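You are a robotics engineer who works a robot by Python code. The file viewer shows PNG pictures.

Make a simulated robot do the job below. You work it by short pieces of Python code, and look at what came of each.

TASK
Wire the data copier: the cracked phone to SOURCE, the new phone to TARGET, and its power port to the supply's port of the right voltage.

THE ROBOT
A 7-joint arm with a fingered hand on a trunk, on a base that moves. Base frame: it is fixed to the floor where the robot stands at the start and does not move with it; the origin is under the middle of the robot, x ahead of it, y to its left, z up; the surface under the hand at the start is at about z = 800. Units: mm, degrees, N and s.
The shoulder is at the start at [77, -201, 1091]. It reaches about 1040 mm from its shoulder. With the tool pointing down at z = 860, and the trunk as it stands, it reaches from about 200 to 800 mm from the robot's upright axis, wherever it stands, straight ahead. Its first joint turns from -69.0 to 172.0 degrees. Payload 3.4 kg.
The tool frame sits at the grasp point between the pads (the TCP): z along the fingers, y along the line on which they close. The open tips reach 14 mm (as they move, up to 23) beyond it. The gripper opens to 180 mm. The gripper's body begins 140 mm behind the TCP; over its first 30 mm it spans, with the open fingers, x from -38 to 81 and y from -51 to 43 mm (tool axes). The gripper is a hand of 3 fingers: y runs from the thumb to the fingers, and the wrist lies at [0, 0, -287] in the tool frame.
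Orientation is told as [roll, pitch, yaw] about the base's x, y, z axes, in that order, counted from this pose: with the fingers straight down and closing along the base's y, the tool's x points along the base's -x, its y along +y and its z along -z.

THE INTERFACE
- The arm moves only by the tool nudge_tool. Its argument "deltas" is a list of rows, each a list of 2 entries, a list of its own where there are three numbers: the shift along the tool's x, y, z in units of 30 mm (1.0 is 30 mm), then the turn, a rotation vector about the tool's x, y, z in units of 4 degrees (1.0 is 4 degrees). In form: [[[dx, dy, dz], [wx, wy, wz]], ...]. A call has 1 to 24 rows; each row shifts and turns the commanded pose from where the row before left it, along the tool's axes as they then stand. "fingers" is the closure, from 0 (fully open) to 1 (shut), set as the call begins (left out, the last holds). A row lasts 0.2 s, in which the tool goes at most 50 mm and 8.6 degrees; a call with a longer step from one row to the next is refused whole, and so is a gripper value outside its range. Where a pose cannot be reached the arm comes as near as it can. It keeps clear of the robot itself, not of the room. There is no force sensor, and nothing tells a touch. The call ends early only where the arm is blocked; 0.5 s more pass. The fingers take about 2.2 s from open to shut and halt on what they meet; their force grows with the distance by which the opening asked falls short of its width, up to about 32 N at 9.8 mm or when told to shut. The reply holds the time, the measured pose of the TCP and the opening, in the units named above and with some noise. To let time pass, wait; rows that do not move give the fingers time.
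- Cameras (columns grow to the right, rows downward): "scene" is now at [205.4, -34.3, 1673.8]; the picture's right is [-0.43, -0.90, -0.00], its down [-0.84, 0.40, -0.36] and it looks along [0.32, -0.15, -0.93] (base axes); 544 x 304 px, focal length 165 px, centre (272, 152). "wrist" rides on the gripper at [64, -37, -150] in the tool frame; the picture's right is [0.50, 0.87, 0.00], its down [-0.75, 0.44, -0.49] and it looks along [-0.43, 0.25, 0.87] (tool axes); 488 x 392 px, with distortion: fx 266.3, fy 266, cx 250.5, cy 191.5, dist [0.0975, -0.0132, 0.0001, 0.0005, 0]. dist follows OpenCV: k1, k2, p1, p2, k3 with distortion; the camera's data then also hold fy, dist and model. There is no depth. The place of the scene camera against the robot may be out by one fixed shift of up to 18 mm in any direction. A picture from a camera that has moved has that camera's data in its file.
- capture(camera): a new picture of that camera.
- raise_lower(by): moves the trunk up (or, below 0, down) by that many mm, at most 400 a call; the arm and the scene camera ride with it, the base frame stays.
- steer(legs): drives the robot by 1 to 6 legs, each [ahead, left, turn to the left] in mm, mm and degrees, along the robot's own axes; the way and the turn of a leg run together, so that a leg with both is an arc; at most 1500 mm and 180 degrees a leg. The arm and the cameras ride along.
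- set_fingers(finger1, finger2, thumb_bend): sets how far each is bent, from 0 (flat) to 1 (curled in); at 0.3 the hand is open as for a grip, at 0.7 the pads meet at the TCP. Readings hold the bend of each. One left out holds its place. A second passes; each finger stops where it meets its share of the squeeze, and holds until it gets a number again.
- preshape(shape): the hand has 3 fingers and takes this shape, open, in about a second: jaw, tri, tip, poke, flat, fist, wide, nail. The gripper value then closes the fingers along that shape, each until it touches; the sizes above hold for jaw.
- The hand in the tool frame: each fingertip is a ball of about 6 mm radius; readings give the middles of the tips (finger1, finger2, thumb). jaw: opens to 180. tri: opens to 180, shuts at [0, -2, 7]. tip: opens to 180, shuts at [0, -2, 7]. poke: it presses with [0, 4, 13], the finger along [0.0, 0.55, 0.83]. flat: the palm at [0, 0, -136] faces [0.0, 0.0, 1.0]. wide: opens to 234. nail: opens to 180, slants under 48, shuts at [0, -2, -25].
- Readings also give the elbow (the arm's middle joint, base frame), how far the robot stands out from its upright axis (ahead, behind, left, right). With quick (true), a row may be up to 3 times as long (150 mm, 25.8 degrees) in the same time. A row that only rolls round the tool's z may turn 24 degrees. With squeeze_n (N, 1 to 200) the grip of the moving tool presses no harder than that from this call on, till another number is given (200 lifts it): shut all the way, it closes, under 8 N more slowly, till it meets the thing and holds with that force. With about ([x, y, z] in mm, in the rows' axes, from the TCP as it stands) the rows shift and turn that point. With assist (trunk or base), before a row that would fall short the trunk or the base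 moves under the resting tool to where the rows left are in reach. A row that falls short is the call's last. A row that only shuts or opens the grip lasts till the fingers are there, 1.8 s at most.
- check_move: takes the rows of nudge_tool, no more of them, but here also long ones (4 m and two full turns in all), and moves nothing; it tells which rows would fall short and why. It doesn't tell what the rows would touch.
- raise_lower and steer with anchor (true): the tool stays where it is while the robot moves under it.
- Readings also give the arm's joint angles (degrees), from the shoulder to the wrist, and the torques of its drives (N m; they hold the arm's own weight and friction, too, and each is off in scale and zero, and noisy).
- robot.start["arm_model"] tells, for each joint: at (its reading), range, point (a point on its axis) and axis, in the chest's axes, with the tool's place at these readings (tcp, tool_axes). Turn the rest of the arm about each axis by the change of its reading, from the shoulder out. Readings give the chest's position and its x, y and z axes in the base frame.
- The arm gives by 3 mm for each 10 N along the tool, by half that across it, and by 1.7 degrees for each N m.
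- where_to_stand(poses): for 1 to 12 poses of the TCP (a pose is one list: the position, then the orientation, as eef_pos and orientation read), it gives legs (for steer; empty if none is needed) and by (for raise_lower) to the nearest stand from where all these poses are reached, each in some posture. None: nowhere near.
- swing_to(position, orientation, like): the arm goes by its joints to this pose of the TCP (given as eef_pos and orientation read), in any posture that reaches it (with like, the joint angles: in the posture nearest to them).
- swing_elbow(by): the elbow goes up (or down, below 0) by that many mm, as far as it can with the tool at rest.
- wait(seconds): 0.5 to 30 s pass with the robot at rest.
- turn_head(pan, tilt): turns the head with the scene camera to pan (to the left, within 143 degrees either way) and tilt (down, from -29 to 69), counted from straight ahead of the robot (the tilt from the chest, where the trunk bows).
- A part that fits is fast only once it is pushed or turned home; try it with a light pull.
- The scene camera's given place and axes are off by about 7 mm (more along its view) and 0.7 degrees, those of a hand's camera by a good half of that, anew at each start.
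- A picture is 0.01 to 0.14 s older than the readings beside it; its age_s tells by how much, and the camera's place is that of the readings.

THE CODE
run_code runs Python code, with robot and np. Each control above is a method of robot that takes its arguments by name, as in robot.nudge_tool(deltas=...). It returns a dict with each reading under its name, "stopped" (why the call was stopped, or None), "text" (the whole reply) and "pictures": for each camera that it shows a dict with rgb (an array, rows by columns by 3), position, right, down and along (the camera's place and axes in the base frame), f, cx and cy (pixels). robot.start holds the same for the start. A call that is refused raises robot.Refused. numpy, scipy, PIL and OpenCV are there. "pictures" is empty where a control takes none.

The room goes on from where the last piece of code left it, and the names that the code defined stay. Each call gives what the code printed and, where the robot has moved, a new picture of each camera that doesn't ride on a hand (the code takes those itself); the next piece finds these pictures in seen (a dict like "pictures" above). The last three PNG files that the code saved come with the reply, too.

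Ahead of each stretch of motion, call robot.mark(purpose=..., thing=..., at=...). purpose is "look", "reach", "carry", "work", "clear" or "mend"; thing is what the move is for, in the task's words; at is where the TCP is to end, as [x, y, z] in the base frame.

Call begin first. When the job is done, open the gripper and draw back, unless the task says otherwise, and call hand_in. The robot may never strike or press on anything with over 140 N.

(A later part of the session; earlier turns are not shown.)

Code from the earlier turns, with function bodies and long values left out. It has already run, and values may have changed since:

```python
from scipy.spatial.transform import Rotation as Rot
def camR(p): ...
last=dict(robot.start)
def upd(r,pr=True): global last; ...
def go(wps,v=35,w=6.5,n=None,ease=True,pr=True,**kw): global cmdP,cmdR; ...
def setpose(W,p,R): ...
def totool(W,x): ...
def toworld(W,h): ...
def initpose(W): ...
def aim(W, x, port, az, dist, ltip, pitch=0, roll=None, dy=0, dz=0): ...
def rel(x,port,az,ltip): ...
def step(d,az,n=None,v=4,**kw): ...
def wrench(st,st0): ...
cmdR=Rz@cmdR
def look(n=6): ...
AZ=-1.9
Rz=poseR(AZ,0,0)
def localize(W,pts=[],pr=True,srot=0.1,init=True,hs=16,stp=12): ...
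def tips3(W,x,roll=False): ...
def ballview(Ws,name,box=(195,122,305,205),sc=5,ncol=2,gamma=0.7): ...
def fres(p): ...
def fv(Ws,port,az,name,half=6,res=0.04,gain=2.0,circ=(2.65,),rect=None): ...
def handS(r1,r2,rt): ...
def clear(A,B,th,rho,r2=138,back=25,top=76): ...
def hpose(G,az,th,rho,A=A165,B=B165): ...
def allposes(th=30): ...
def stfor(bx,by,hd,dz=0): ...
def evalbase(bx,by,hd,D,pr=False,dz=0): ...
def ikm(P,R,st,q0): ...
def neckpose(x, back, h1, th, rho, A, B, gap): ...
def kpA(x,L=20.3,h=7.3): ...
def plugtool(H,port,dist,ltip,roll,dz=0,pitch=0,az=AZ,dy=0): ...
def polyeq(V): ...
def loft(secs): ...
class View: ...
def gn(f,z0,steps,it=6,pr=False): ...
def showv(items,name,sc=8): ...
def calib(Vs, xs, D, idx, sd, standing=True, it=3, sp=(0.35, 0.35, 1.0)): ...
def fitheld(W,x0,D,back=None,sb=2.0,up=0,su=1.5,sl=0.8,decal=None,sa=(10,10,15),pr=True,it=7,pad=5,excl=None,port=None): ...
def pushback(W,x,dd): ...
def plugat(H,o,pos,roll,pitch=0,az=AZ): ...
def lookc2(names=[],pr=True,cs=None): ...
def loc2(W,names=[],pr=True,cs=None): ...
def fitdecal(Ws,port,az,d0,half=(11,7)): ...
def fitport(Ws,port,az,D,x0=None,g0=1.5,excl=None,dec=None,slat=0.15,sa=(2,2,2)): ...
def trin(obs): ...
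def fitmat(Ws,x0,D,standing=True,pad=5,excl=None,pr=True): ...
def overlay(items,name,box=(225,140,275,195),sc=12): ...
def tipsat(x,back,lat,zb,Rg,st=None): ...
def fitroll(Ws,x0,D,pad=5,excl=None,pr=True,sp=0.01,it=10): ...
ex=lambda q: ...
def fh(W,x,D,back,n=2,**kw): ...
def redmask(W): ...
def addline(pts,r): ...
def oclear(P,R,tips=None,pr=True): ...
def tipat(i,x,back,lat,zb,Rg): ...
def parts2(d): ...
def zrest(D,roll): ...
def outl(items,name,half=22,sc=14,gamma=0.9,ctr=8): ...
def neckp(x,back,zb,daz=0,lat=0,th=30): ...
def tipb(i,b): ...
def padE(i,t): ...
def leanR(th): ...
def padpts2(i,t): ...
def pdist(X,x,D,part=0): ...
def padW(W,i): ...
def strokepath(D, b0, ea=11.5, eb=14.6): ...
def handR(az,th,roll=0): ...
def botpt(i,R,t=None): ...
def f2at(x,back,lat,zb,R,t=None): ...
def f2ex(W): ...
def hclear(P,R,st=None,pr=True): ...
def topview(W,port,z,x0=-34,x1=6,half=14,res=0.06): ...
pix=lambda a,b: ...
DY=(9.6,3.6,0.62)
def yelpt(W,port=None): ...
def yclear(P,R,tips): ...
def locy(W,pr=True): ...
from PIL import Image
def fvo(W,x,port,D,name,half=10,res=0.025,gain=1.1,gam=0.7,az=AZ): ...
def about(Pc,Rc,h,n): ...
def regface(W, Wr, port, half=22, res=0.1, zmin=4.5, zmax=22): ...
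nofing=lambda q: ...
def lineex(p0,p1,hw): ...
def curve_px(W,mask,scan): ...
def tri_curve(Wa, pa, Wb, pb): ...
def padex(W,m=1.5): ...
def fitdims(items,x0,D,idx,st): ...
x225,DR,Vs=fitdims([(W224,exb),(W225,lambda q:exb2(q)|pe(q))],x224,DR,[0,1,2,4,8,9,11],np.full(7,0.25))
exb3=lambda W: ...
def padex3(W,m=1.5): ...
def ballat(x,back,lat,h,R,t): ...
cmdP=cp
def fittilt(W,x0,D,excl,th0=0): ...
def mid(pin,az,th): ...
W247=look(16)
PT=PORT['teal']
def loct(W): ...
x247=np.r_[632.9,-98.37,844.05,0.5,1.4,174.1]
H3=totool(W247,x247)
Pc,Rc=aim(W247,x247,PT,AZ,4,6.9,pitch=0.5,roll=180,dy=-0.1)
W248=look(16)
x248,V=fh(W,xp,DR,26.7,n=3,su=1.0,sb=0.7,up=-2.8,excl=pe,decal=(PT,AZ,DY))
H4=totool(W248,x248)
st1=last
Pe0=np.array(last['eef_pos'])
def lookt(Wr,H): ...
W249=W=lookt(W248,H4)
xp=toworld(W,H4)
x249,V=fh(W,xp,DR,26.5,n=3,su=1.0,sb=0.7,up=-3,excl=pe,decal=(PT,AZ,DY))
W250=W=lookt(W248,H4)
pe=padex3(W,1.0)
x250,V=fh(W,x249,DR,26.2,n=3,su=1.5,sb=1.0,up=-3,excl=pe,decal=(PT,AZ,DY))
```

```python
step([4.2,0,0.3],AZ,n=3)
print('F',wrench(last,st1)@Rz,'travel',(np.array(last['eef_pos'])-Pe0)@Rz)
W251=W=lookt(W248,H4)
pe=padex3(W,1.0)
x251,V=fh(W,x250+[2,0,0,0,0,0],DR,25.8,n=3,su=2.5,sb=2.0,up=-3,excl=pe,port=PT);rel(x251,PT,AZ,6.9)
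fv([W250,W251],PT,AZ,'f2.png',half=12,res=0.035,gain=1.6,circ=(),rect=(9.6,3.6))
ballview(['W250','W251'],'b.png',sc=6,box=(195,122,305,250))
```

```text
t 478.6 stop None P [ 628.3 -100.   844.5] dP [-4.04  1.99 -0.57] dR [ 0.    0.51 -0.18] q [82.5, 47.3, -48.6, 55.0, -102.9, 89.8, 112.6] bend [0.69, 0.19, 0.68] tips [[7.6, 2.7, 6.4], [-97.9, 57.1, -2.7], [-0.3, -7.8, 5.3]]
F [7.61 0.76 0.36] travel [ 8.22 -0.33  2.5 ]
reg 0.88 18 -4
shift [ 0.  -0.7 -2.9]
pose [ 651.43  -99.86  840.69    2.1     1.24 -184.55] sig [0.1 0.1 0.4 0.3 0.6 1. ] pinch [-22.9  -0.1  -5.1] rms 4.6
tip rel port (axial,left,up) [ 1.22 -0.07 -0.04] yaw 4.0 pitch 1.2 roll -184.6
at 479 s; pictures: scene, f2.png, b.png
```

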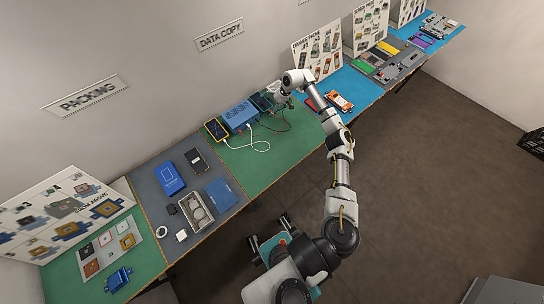

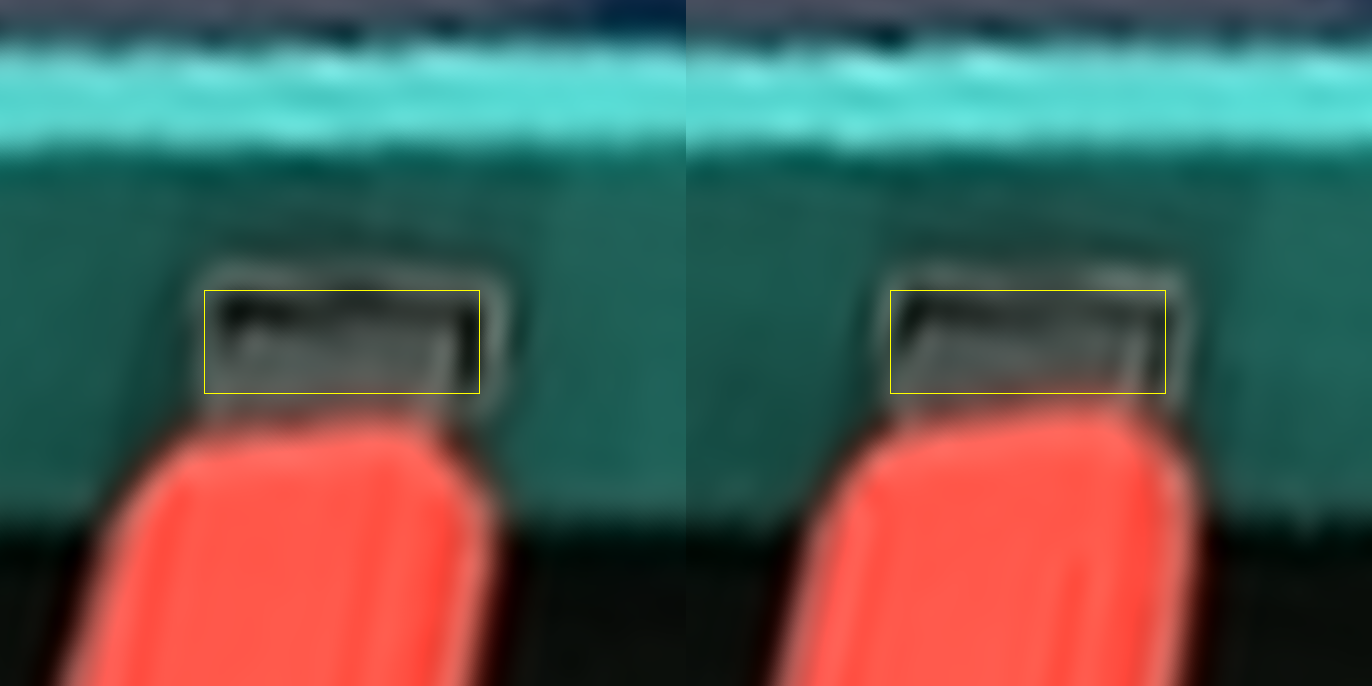

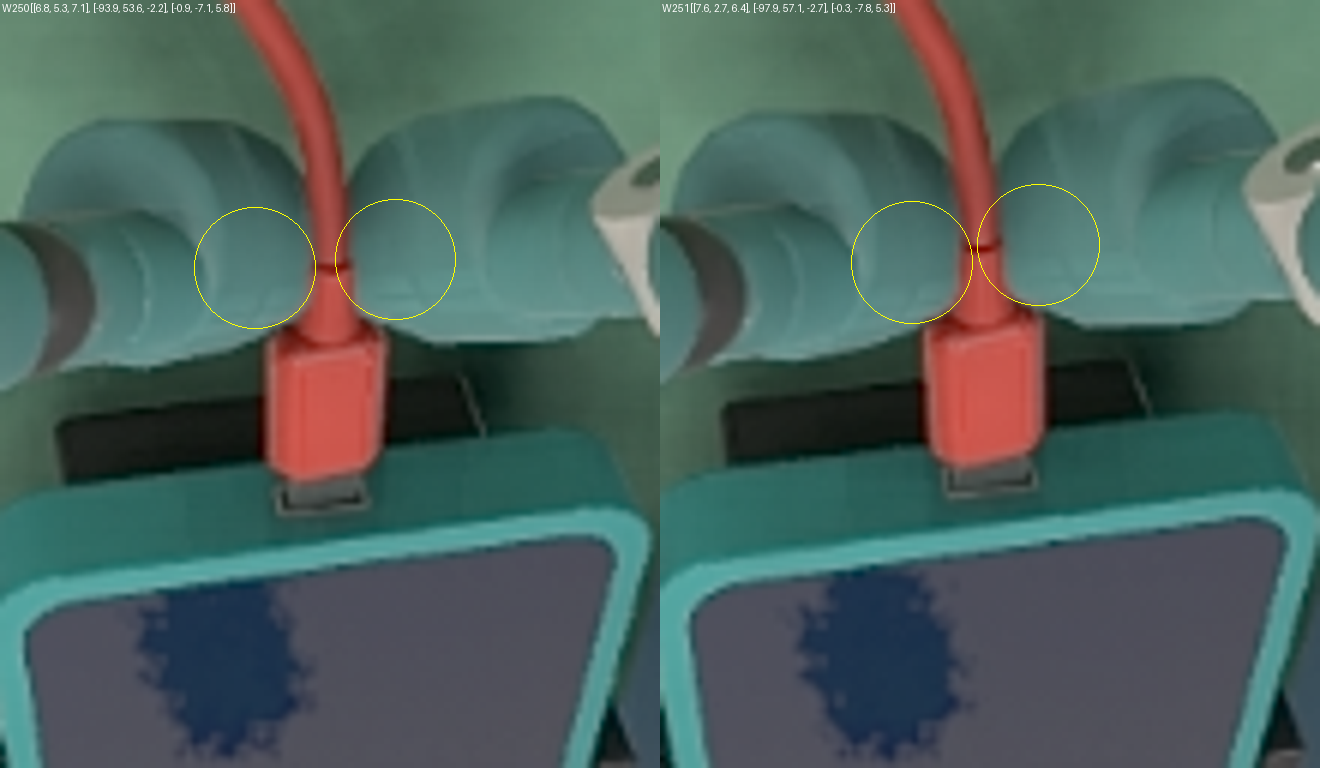

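```python
go([(cmdP+Rz@[0.5,1.5,0],cmdR),(cmdP+Rz@[4.0,1.8,0],cmdR)],v=1.5,n=3,squeeze_n=10)
print('F',wrench(last,st1)@Rz,'travel',(np.array(last['eef_pos'])-Pe0)@Rz)
def lookt(Wr,F=0):
    W=look(16);setpose(W,Wr['position']+(W['cmd'][0]-Wr['cmd'][0])-Rz@[0.42*F,0,0],W['cmd'][1]@Wr['cmd'][1].T@camR(Wr))
    p0=W['position'].copy();regface(W,Wr,PT,half=42,res=0.1,zmin=3.6,zmax=12);print('shift',(W['position']-p0)@Rz);return W
W252=W=lookt(W248,(wrench(last,st1)@Rz)[0])
pe=padex3(W,1.0)
x252,V=fh(W,x251+[2,0,0,0,0,0],DR,25.8,n=3,su=2.5,sb=2.0,up=-3,excl=pe,port=PT);rel(x252,PT,AZ,6.9)
fv([W251,W252],PT,AZ,'f2.png',half=12,res=0.035,gain=1.6,circ=(),rect=(9.6,3.6))
ballview(['W251','W252'],'b.png',sc=6,box=(195,122,305,250))
```

```text
t 479.7 stop None P [ 632.2 -100.5  842.4] dP [-4.2  -0.18 -2.67] dR [-0.11  0.7  -0.41] q [82.9, 46.7, -48.8, 53.9, -103.2, 89.8, 112.4] bend [0.7, 0.1, 0.67] tips [[7.2, 1.5, 6.1], [-107.6, 61.7, -8.7], [0.4, -8.2, 5.6]]
F [11.3   1.79  1.26] travel [12.13 -0.7   0.4 ]
reg 0.9 -7 0
shift [ 0.  -3.2 -0.4]
pose [ 651.71 -100.3   840.85    4.25    2.41 -183.71] sig [0.1 0.1 0.4 0.3 0.6 1.2] pinch [-24.5   0.2  -2.6] rms 5.6
tip rel port (axial,left,up) [ 1.49 -0.24  0.27] yaw 6.1 pitch 2.4 roll -183.7
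at 480 s; pictures: scene, f2.png, b.png
```

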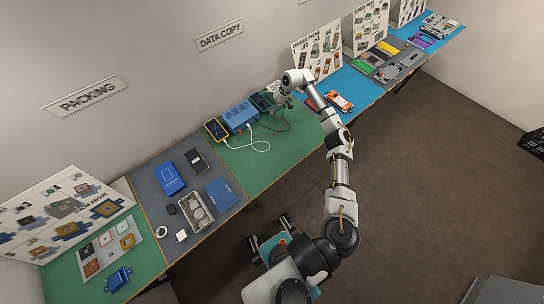

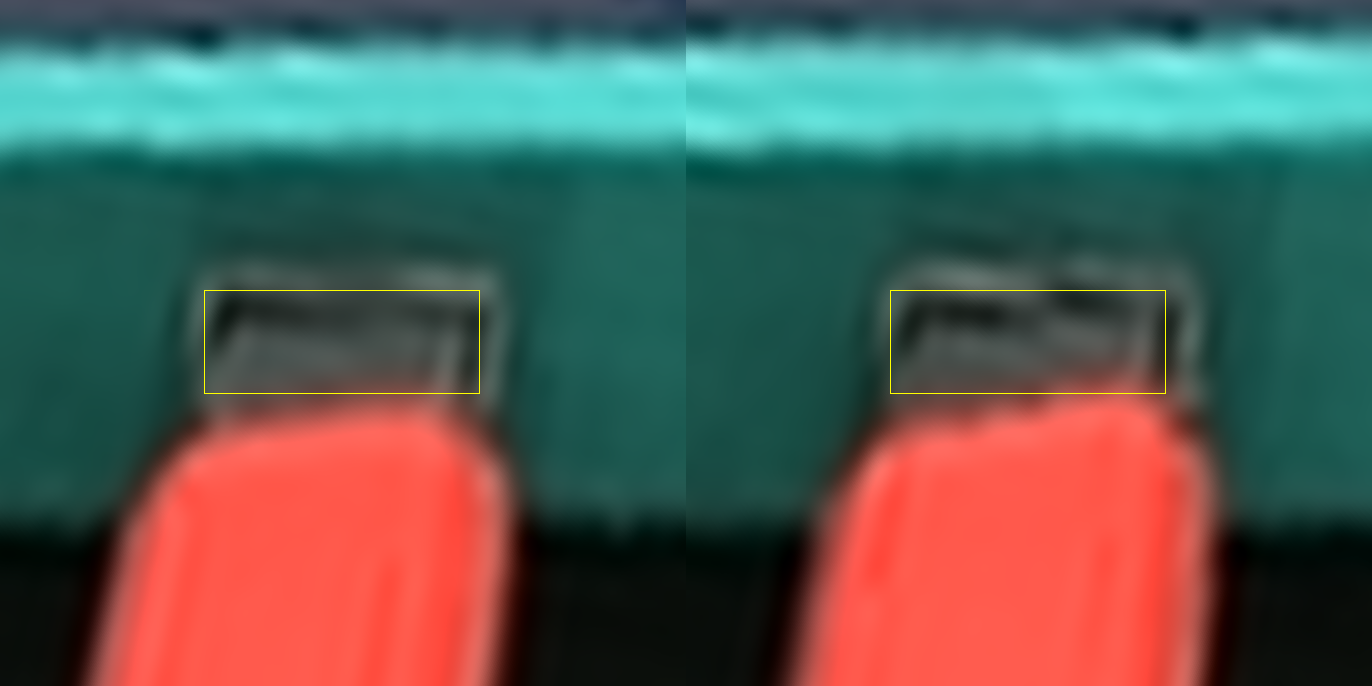

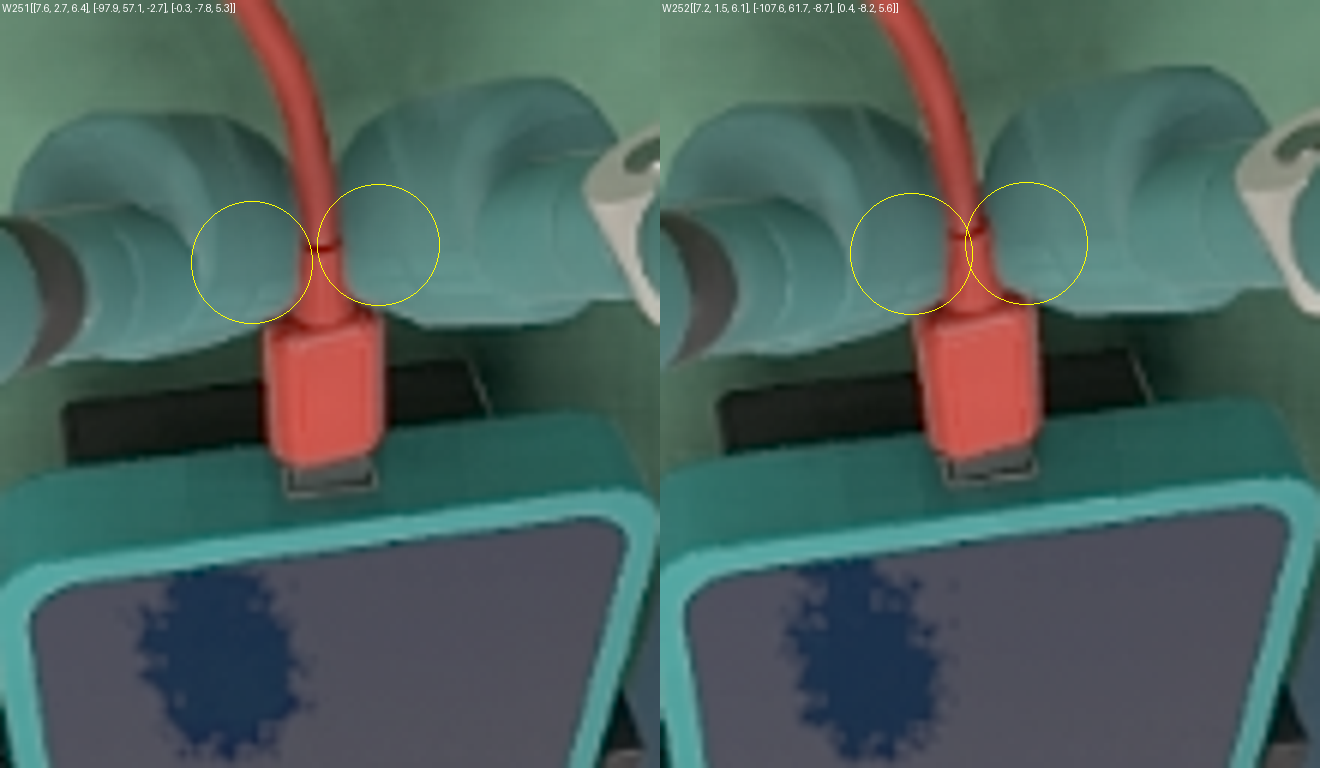

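```python
h=totool(W252,x252)[0]
Rc=Rot.from_rotvec(Rz[:,0]*np.radians(3)).as_matrix()@cmdR;Pc=cmdP+cmdR@h+Rz@[-0.8,3.5,0.2]-Rc@h
go([(Pc,Rc)],n=3)
print('F',wrench(last,st1)@Rz,'travel',(np.array(last['eef_pos'])-Pe0)@Rz)
W253=W=lookt(W248,(wrench(last,st1)@Rz)[0])
pe=padex3(W,1.0)
x253,V=fh(W,x252+[1,0.5,0,-4,0,2],DR,25.5,n=3,su=2.5,sb=2.0,up=-3,excl=pe,port=PT);rel(x253,PT,AZ,6.9)
fv([W252,W253],PT,AZ,'f2.png',half=12,res=0.035,gain=1.6,circ=(),rect=(9.6,3.6))
ballview(['W252','W253'],'b.png',sc=6,box=(195,122,305,250))
```

```text
t 480.8 stop None P [630.9 -97.5 842.2] dP [-4.81 -0.52 -2.94] dR [-0.13  0.67 -0.35] q [82.2, 46.5, -47.7, 52.4, -101.1, 89.9, 111.5] bend [0.7, 0.1, 0.67] tips [[7.1, 2.8, 5.8], [-107.6, 61.7, -8.7], [0.4, -8.2, 5.6]]
F [9.11 2.73 0.57] travel [10.73  2.26  0.2 ]
reg 0.82 -25 -8
shift [ 0.  -5.  -3.3]
pose [ 651.5   -95.64  841.34   -2.01    2.98 -174.43] sig [0.1 0.1 0.4 0.3 0.4 0.8] pinch [-23.8   0.8  -3.9] rms 5.7
tip rel port (axial,left,up) [1.17 3.66 0.83] yaw -0.1 pitch 3.0 roll -174.4
at 481 s; pictures: scene, f2.png, b.png
```

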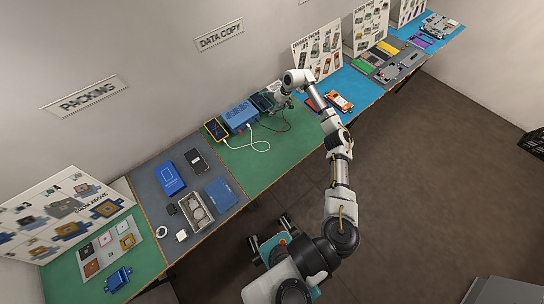

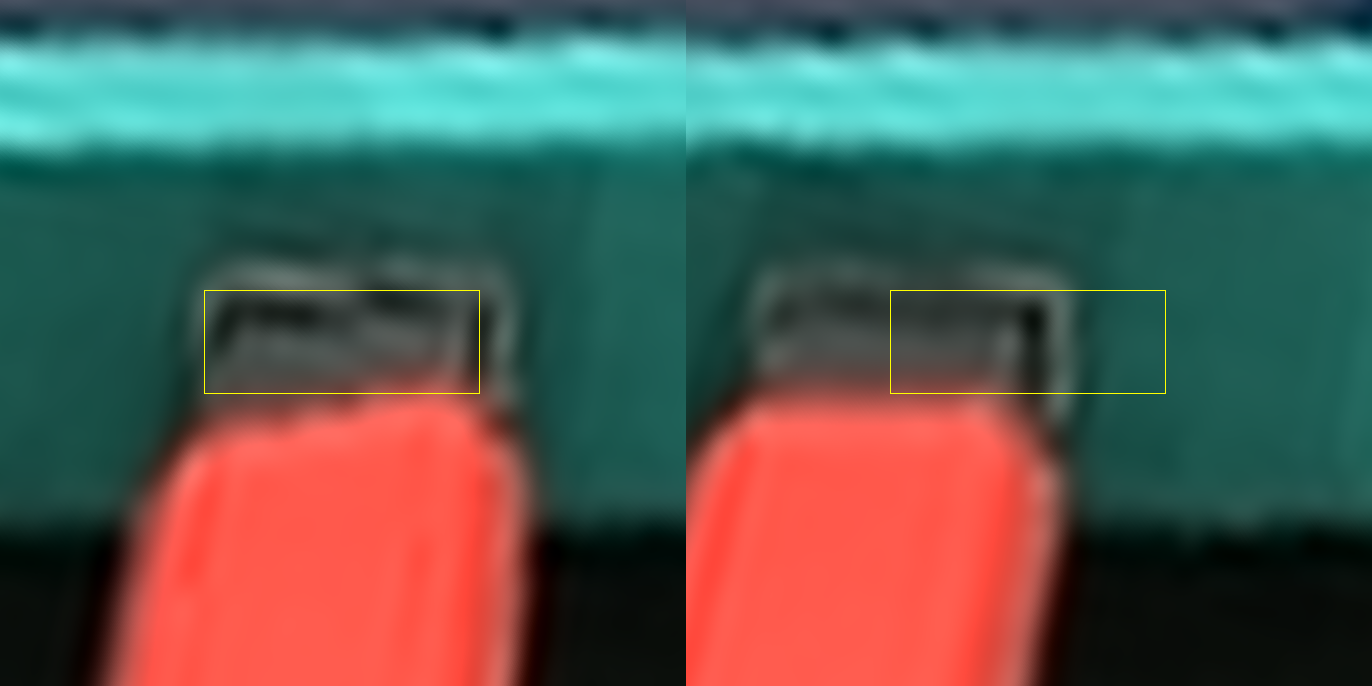

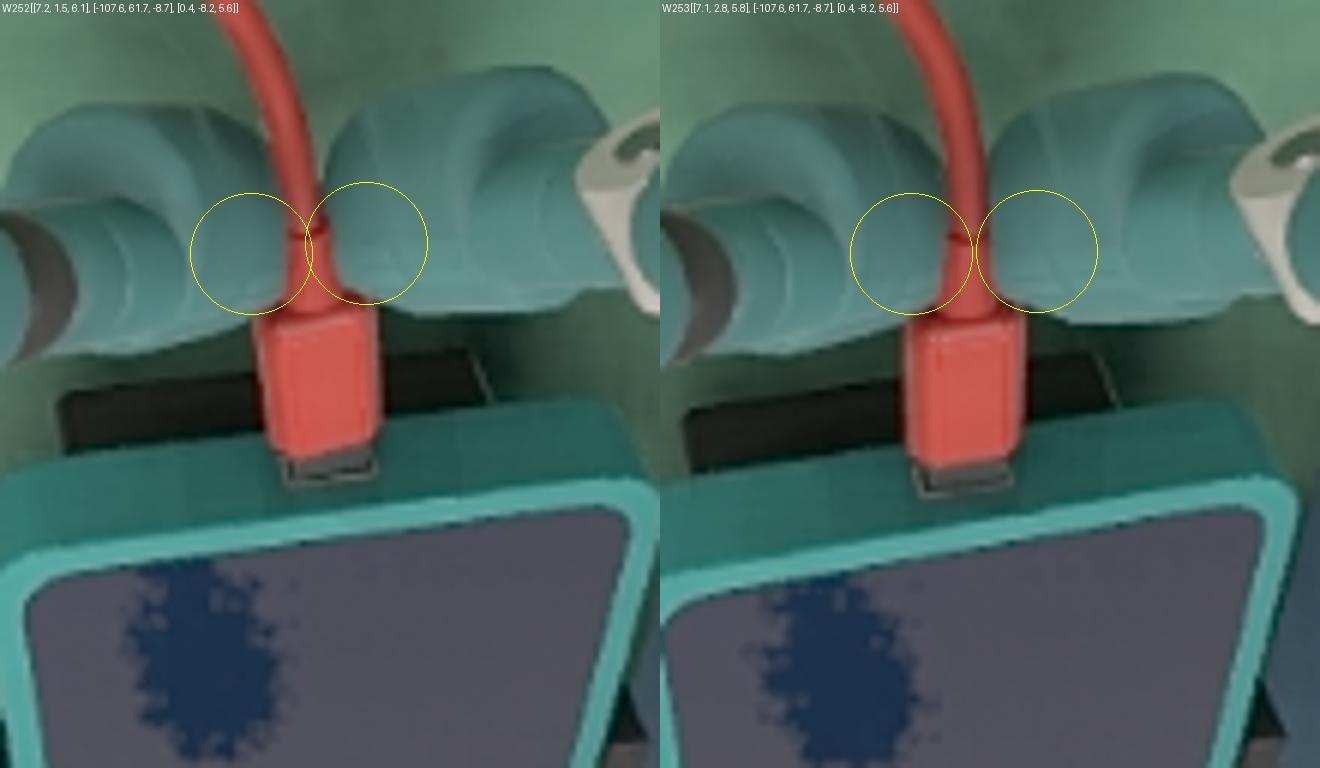

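```python
def poset(W,Wr,F=0):
    dR=W['cmd'][1]@Wr['cmd'][1].T
    setpose(W,W['cmd'][0]+dR@(Wr['position']-Wr['cmd'][0])-Rz@[0.42*F,0.22*F,0],dR@camR(Wr))
    p0=W['position'].copy();regface(W,Wr,PT,half=42,res=0.1,zmin=3.6,zmax=12);print('shift',(W['position']-p0)@Rz);return W
def lookt(Wr,F=0): return poset(look(16),Wr,F)
W=poset(W253,W248,9.1);pe=padex3(W,1.0)
x253,V=fh(W,np.r_[PT+Rz@[-5.3,0,0],AZ,1,180],DR,25.5,n=3,su=2.5,sb=2.0,up=-3,excl=pe,port=PT);rel(x253,PT,AZ,6.9)
fv([W252,W253],PT,AZ,'f2.png',half=12,res=0.035,gain=1.6,circ=(),rect=(9.6,3.6));showv([(V,x253,DR)],'v.png',sc=10)
```

```text
reg 0.92 0 0
shift [ 0.  -1.3 -1.7]
pose [652.34 -99.61 840.62  -1.38   4.23 182.53] sig [0.1 0.1 0.3 0.3 0.4 0.8] pinch [-24.7   0.9  -2.5] rms 5.7
tip rel port (axial,left,up) [ 2.12 -0.21  0.26] yaw 0.5 pitch 4.2 roll 182.5
at 481 s; pictures: f2.png, v.png
```

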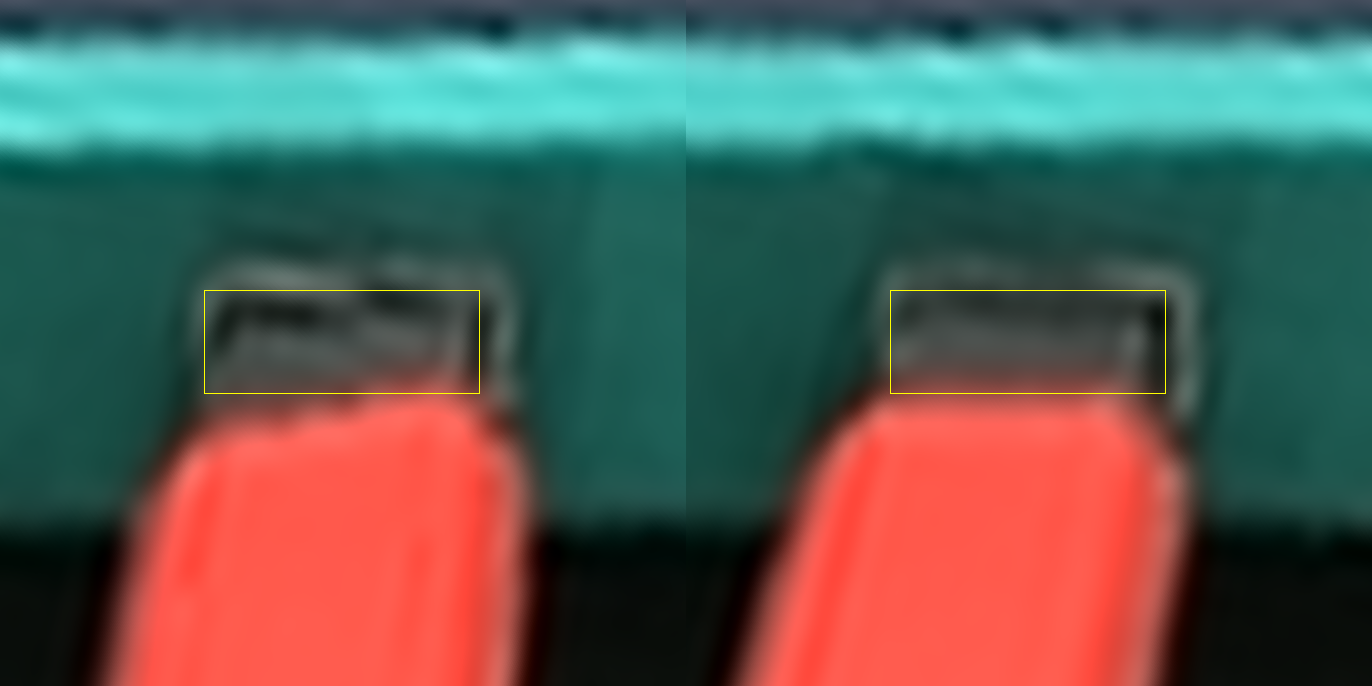

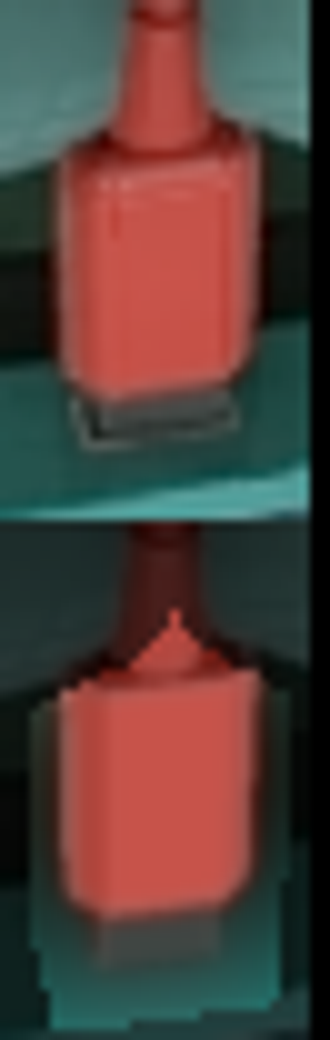

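```python
go([(cmdP+Rz@[0.5,0.1,1.7],cmdR),(cmdP+Rz@[3.5,0.6,2.2],cmdR)],v=1.5,n=3,squeeze_n=12)
F=wrench(last,st1)@Rz;print('F',F,'travel',(np.array(last['eef_pos'])-Pe0)@Rz)
W254=W=lookt(W248,F[0]);pe=padex3(W,1.0)
x254,V=fh(W,np.r_[PT+Rz@[-3,0,0],AZ,1,180],DR,25.5,n=3,su=2.5,sb=2.0,up=-3,excl=pe,port=PT);rel(x254,PT,AZ,6.9)
fv([W253,W254],PT,AZ,'f2.png',half=12,res=0.035,gain=1.6,circ=(),rect=(9.6,3.6))
ballview(['W253','W254'],'b.png',sc=6,box=(195,122,305,250))
```

```text
t 481.8 stop None P [632.5 -94.7 844.3] dP [-6.73  1.79 -3.04] dR [-0.16  0.81 -0.26] q [82.8, 46.0, -47.9, 51.6, -101.3, 90.3, 111.3] bend [0.7, 0.01, 0.67] tips [[6.5, 0.7, 5.4], [-119.0, 69.0, -14.6], [-0.3, -10.6, 6.4]]
F [13.72  1.22  1.95] travel [12.24  5.11  2.3 ]
reg 0.9 0 0
shift [ 0.   0.5 -2. ]
pose [652.85 -99.58 841.31  -1.85  -1.13 182.8 ] sig [0.1 0.1 0.4 0.3 0.5 0.9] pinch [-23.7  -0.9  -4.2] rms 7.1
tip rel port (axial,left,up) [ 2.65 -0.22  0.3 ] yaw 0.1 pitch -1.1 roll 182.8
at 482 s; pictures: scene, f2.png, b.png
```

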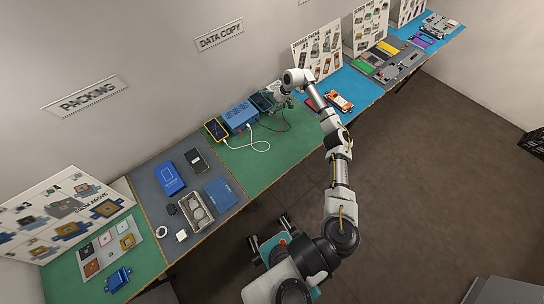

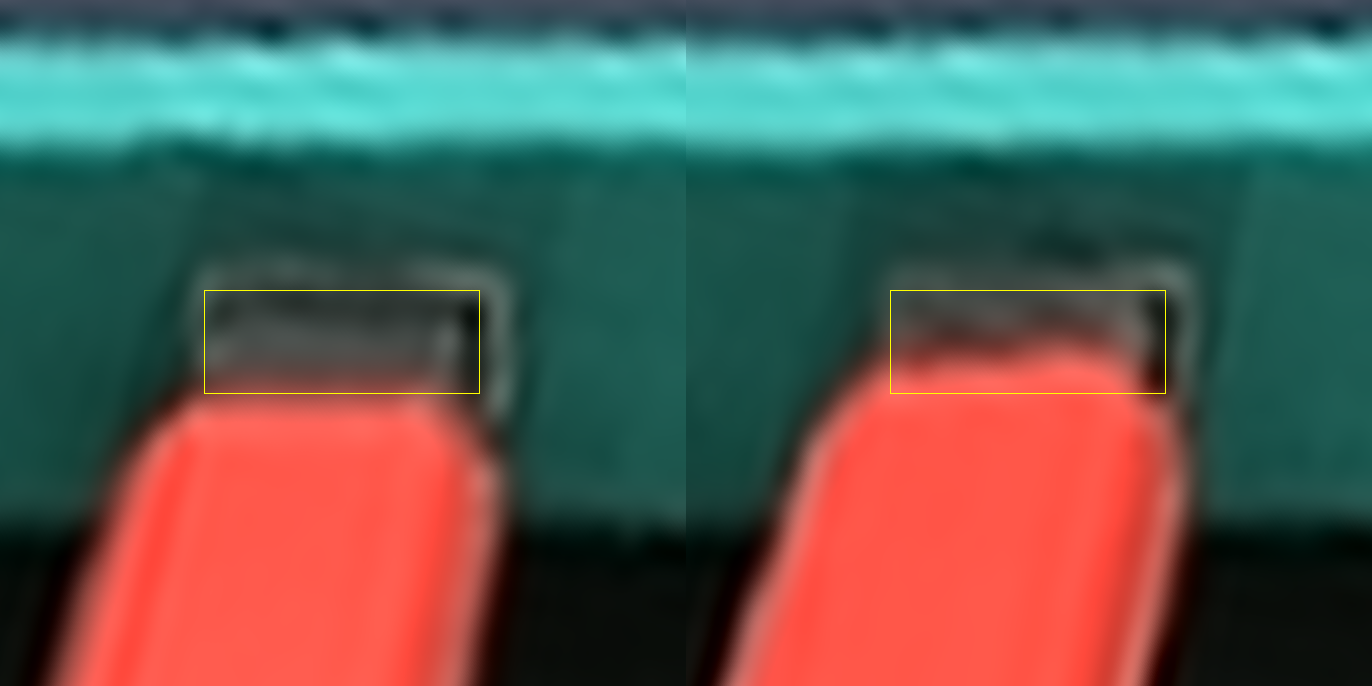

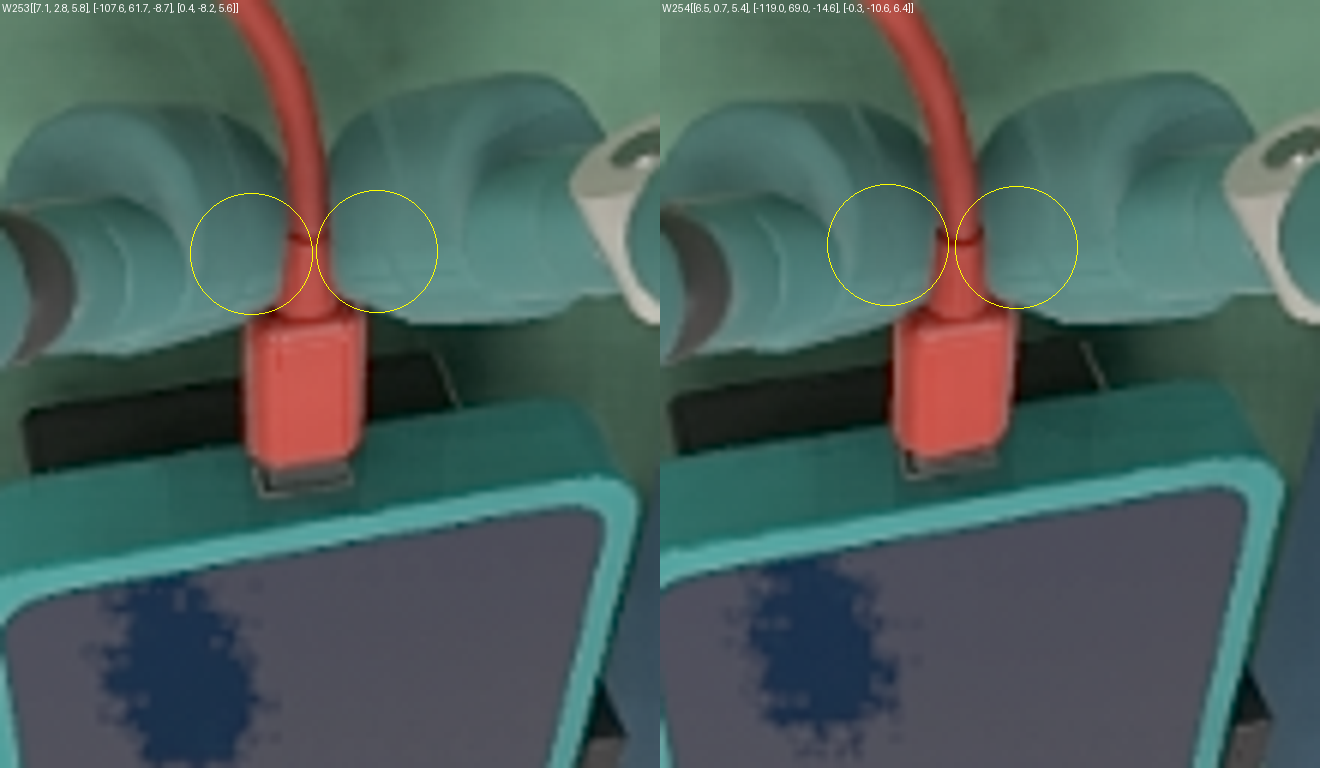

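```python
step([3.5,0.6,0.2],AZ,n=3,squeeze_n=16)
F=wrench(last,st1)@Rz;print('F',F,'travel',(np.array(last['eef_pos'])-Pe0)@Rz)
W255=W=lookt(W248,F[0]);pe=padex3(W,1.0)
x255,V=fh(W,np.r_[PT+Rz@[-2,0,0],AZ,0,180],DR,25.5,n=3,su=2.5,sb=2.0,up=-3,excl=pe,port=PT);rel(x255,PT,AZ,6.9)
fv([W254,W255],PT,AZ,'f2.png',half=12,res=0.035,gain=1.6,circ=(),rect=(9.6,3.6))
ballview(['W254','W255'],'b.png',sc=6,box=(195,122,305,250))
```

```text
t 482.7 stop None P [635.9 -95.5 845.6] dP [-6.85  0.51 -1.94] dR [ 0.04  0.92 -0.35] q [83.2, 45.4, -48.0, 50.6, -101.5, 90.3, 111.0] bend [0.7, 0.0, 0.67] tips [[8.1, -0.2, 5.5], [-118.8, 69.1, -16.2], [-0.3, -10.6, 6.4]]
F [13.14  1.08  2.31] travel [15.66  4.42  3.6 ]
reg 0.86 0 0
shift [ 0.   0.8 -1.9]
pose [656.41 -99.53 841.08  -2.03  -2.36 180.96] sig [0.1 0.1 0.4 0.3 0.5 0.9] pinch [-24.3   0.1  -4.7] rms 8.1
tip rel port (axial,left,up) [ 6.2  -0.07 -0.08] yaw -0.1 pitch -2.4 roll 181.0
at 483 s; pictures: scene, f2.png, b.png
```

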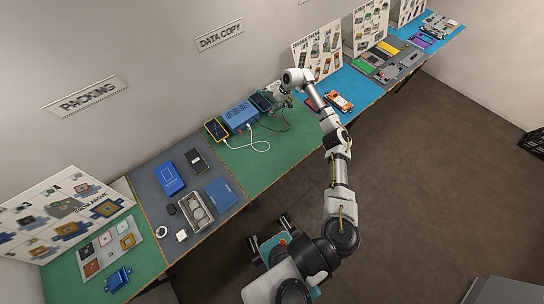

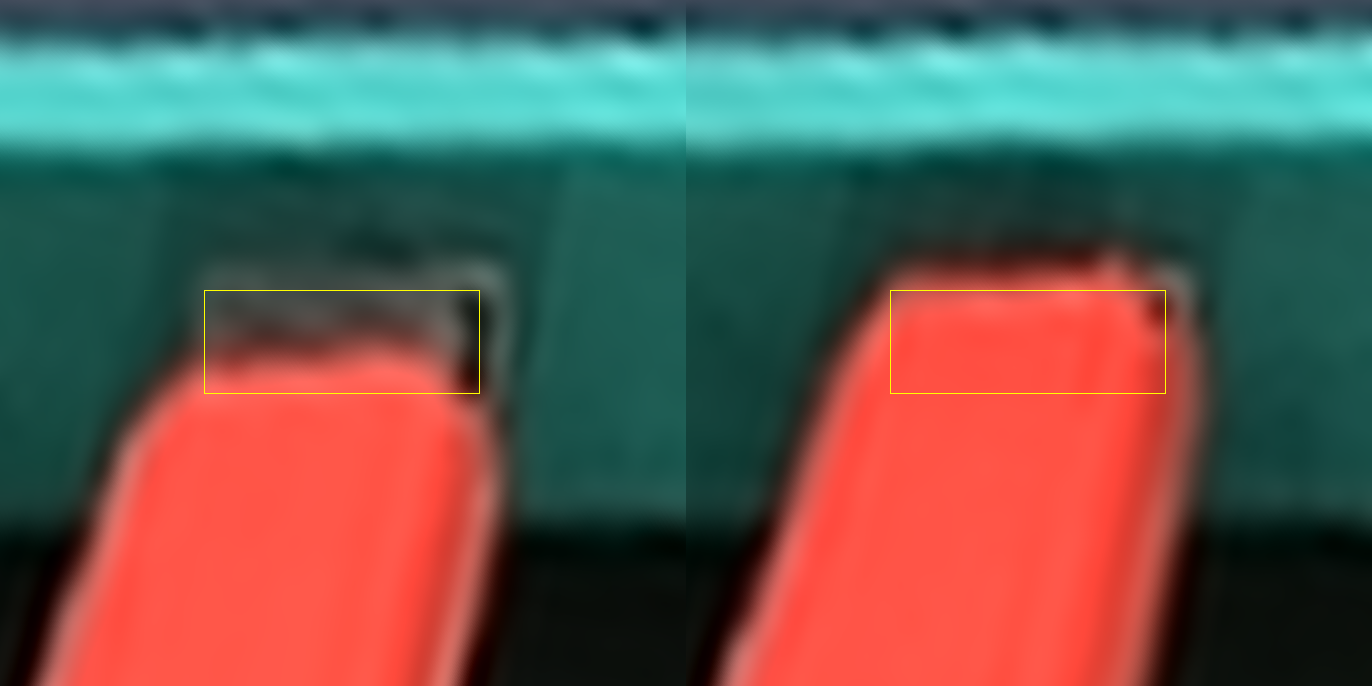

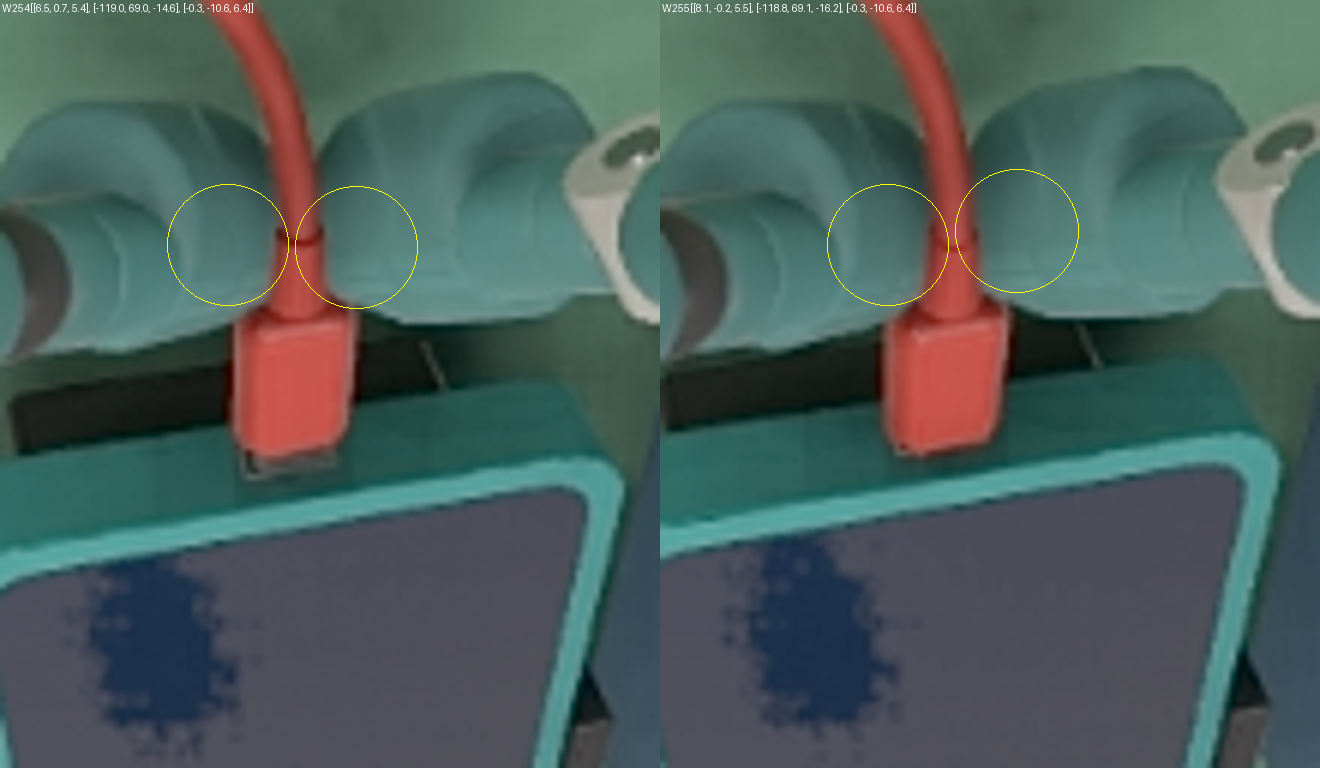

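```python
step([3.5,0.6,0],AZ,n=3)
F=wrench(last,st1)@Rz;print('F',F,'travel',(np.array(last['eef_pos'])-Pe0)@Rz)
W256=W=lookt(W248,F[0]);pe=padex3(W,1.0)
x256,V=fh(W,x255,DR,25.0,n=3,su=2.5,sb=2.0,up=-3,excl=pe,port=PT);rel(x256,PT,AZ,6.9)
fv([W255,W256],PT,AZ,'f2.png',half=12,res=0.035,gain=1.6,circ=(),rect=(9.6,3.6))
ballview(['W255','W256'],'b.png',sc=6,box=(195,122,305,250))
```

```text
t 483.6 stop None P [639.6 -93.4 843. ] dP [-6.66  2.12 -4.54] dR [-0.13  1.03 -0.37] q [83.5, 44.8, -48.2, 49.7, -101.7, 90.2, 110.7] bend [0.7, 0.0, 0.67] tips [[9.3, -1.3, 6.3], [-118.8, 69.1, -16.2], [-0.5, -12.1, 7.5]]
F [16.48  0.2   3.7 ] travel [19.29  6.64  1.  ]
reg 0.86 -1 -2
shift [ 0.   1.6 -2.7]
pose [656.59 -99.83 840.95  -1.01  -1.43 179.39] sig [0.1 0.1 0.3 0.3 0.4 0.9] pinch [-23.2   0.4  -6.6] rms 7.8
tip rel port (axial,left,up) [ 6.4  -0.24 -0.09] yaw 0.9 pitch -1.4 roll 179.4
at 484 s; pictures: scene, f2.png, b.png
```

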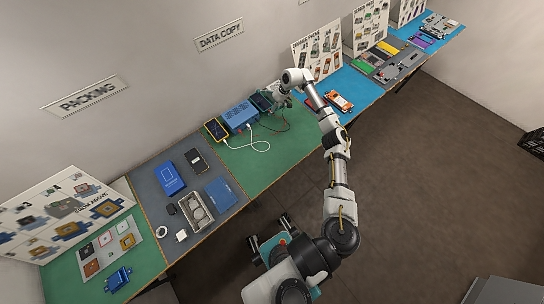

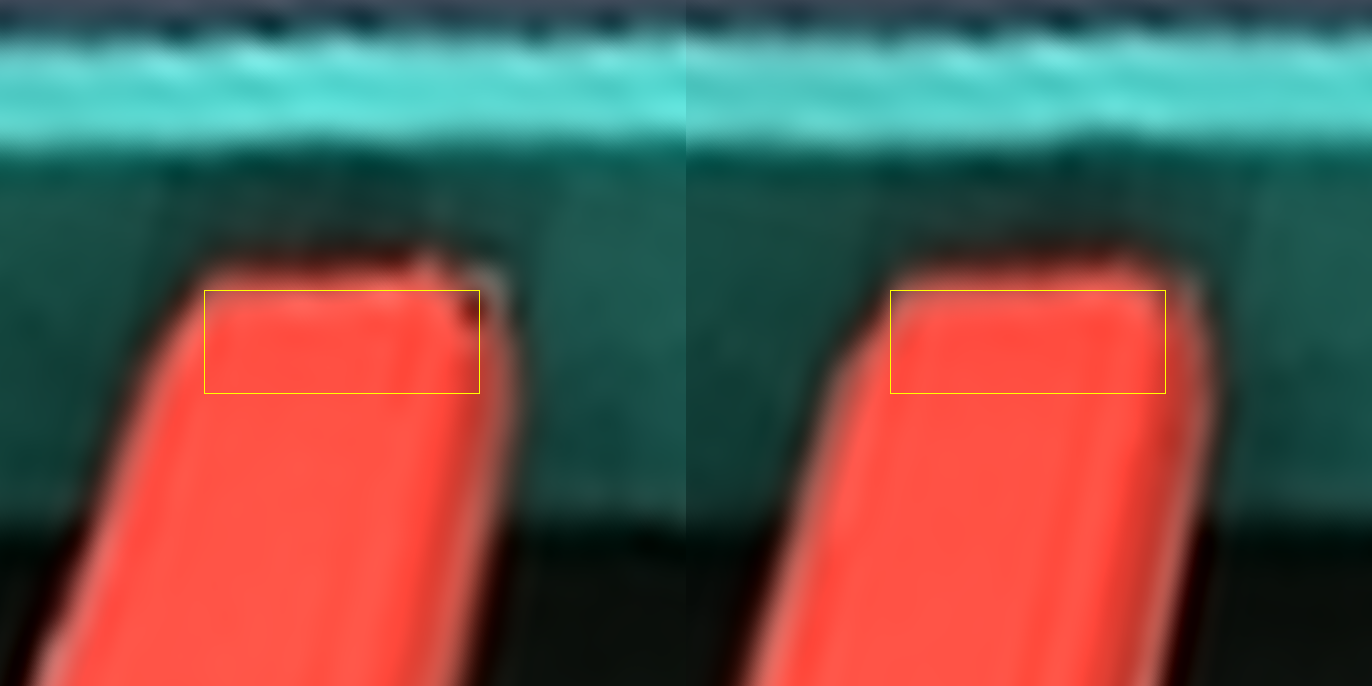

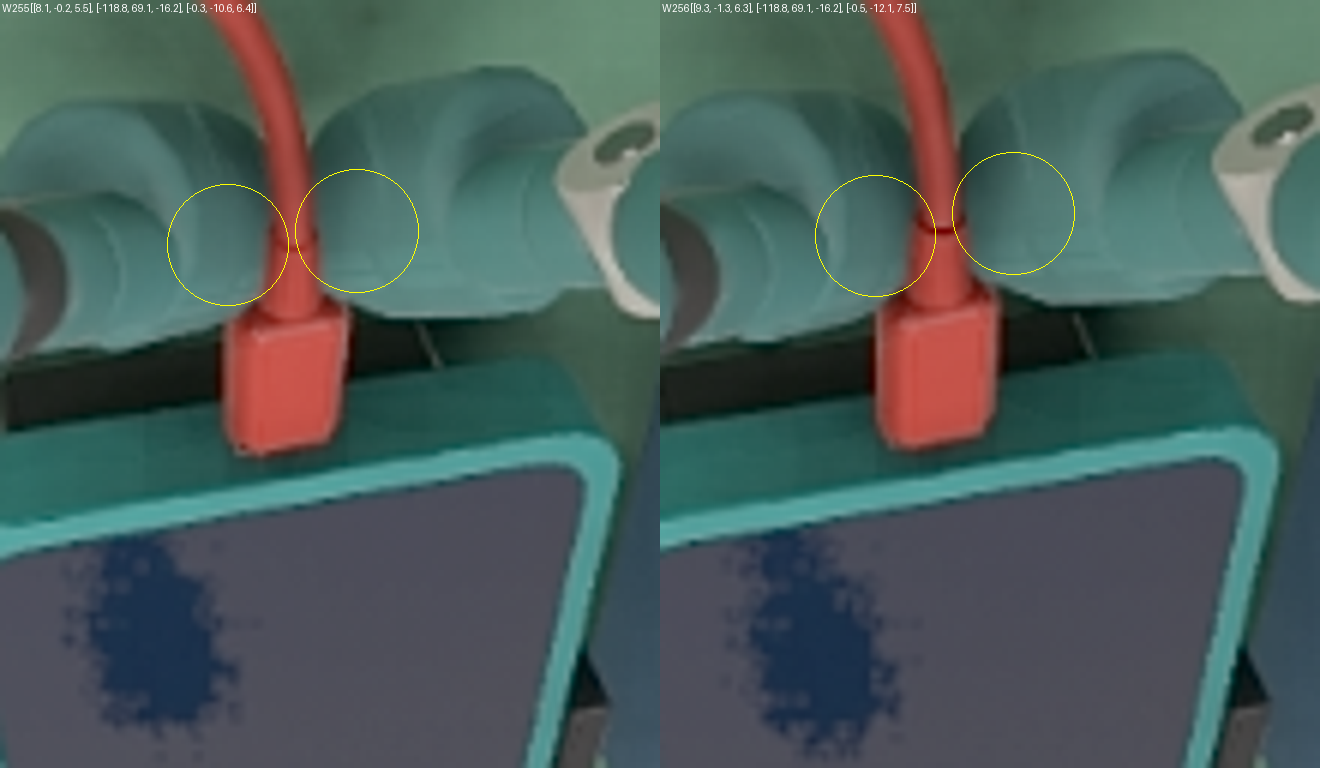

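```python
robot.mark(purpose='clear',thing='red USB-C plug',at=[float(v) for v in cmdP+Rz@[-25,0,45]])
step([-10,-3.5,-1.5],AZ,n=4)
print('F',wrench(last,st1)@Rz)
r=robot.set_fingers(finger1=0.62,thumb_bend=0.62,finger2=0.2);upd(r)
W257=W=lookt(W248,0)
x257,Vs=fitport([W],PT,AZ,DR,g0=0.7,sa=(5,5,5),slat=0.25);tips3(W,x257)
fv([W256,W257],PT,AZ,'f2.png',half=12,res=0.035,gain=1.6,circ=(),rect=(9.6,3.6))
Image.fromarray(np.clip(W['rgb'],0,255).astype(np.uint8)).resize((1464,1176),Image.LANCZOS).save('w.png')
```

```text
t 484.9 stop None P [635.6 -94.9 844.6] dP [-0.55  3.79 -1.44] dR [-0.07  0.39 -0.23] q [82.5, 46.2, -47.7, 51.9, -101.0, 89.7, 111.0] bend [0.71, 0.0, 0.68] tips [[5.9, 3.2, 3.7], [-118.8, 69.1, -16.2], [-0.3, -6.0, 5.1]]
F [-0.48 -1.11  3.4 ]
t 486.0 stop None P [635.  -95.2 844.5] dP [-1.15  3.49 -1.54] dR [-0.01  0.48 -0.33] q [82.6, 46.2, -47.7, 51.7, -101.0, 89.8, 110.9] bend [0.62, 0.19, 0.62] tips [[20.5, 12.1, 6.9], [-97.0, 56.2, 1.2], [0.1, -25.3, 7.5]]
reg 0.9 0 0
shift [-0.  -0.8  0. ]
body front rel port [-1.37 -0.36 -0.01] angles [  5.66   0.37 179.44] sig [0.1  0.06 0.08 0.23 0.33 0.86]
f1,f2,thumb in plug frame [[-28.5, 26.1, 0.6], [86.6, -10.7, 35.0], [-31.7, -14.8, -10.8]] over mat [40.3 75.5 28.8]
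at 486 s; pictures: scene, f2.png, w.png
```

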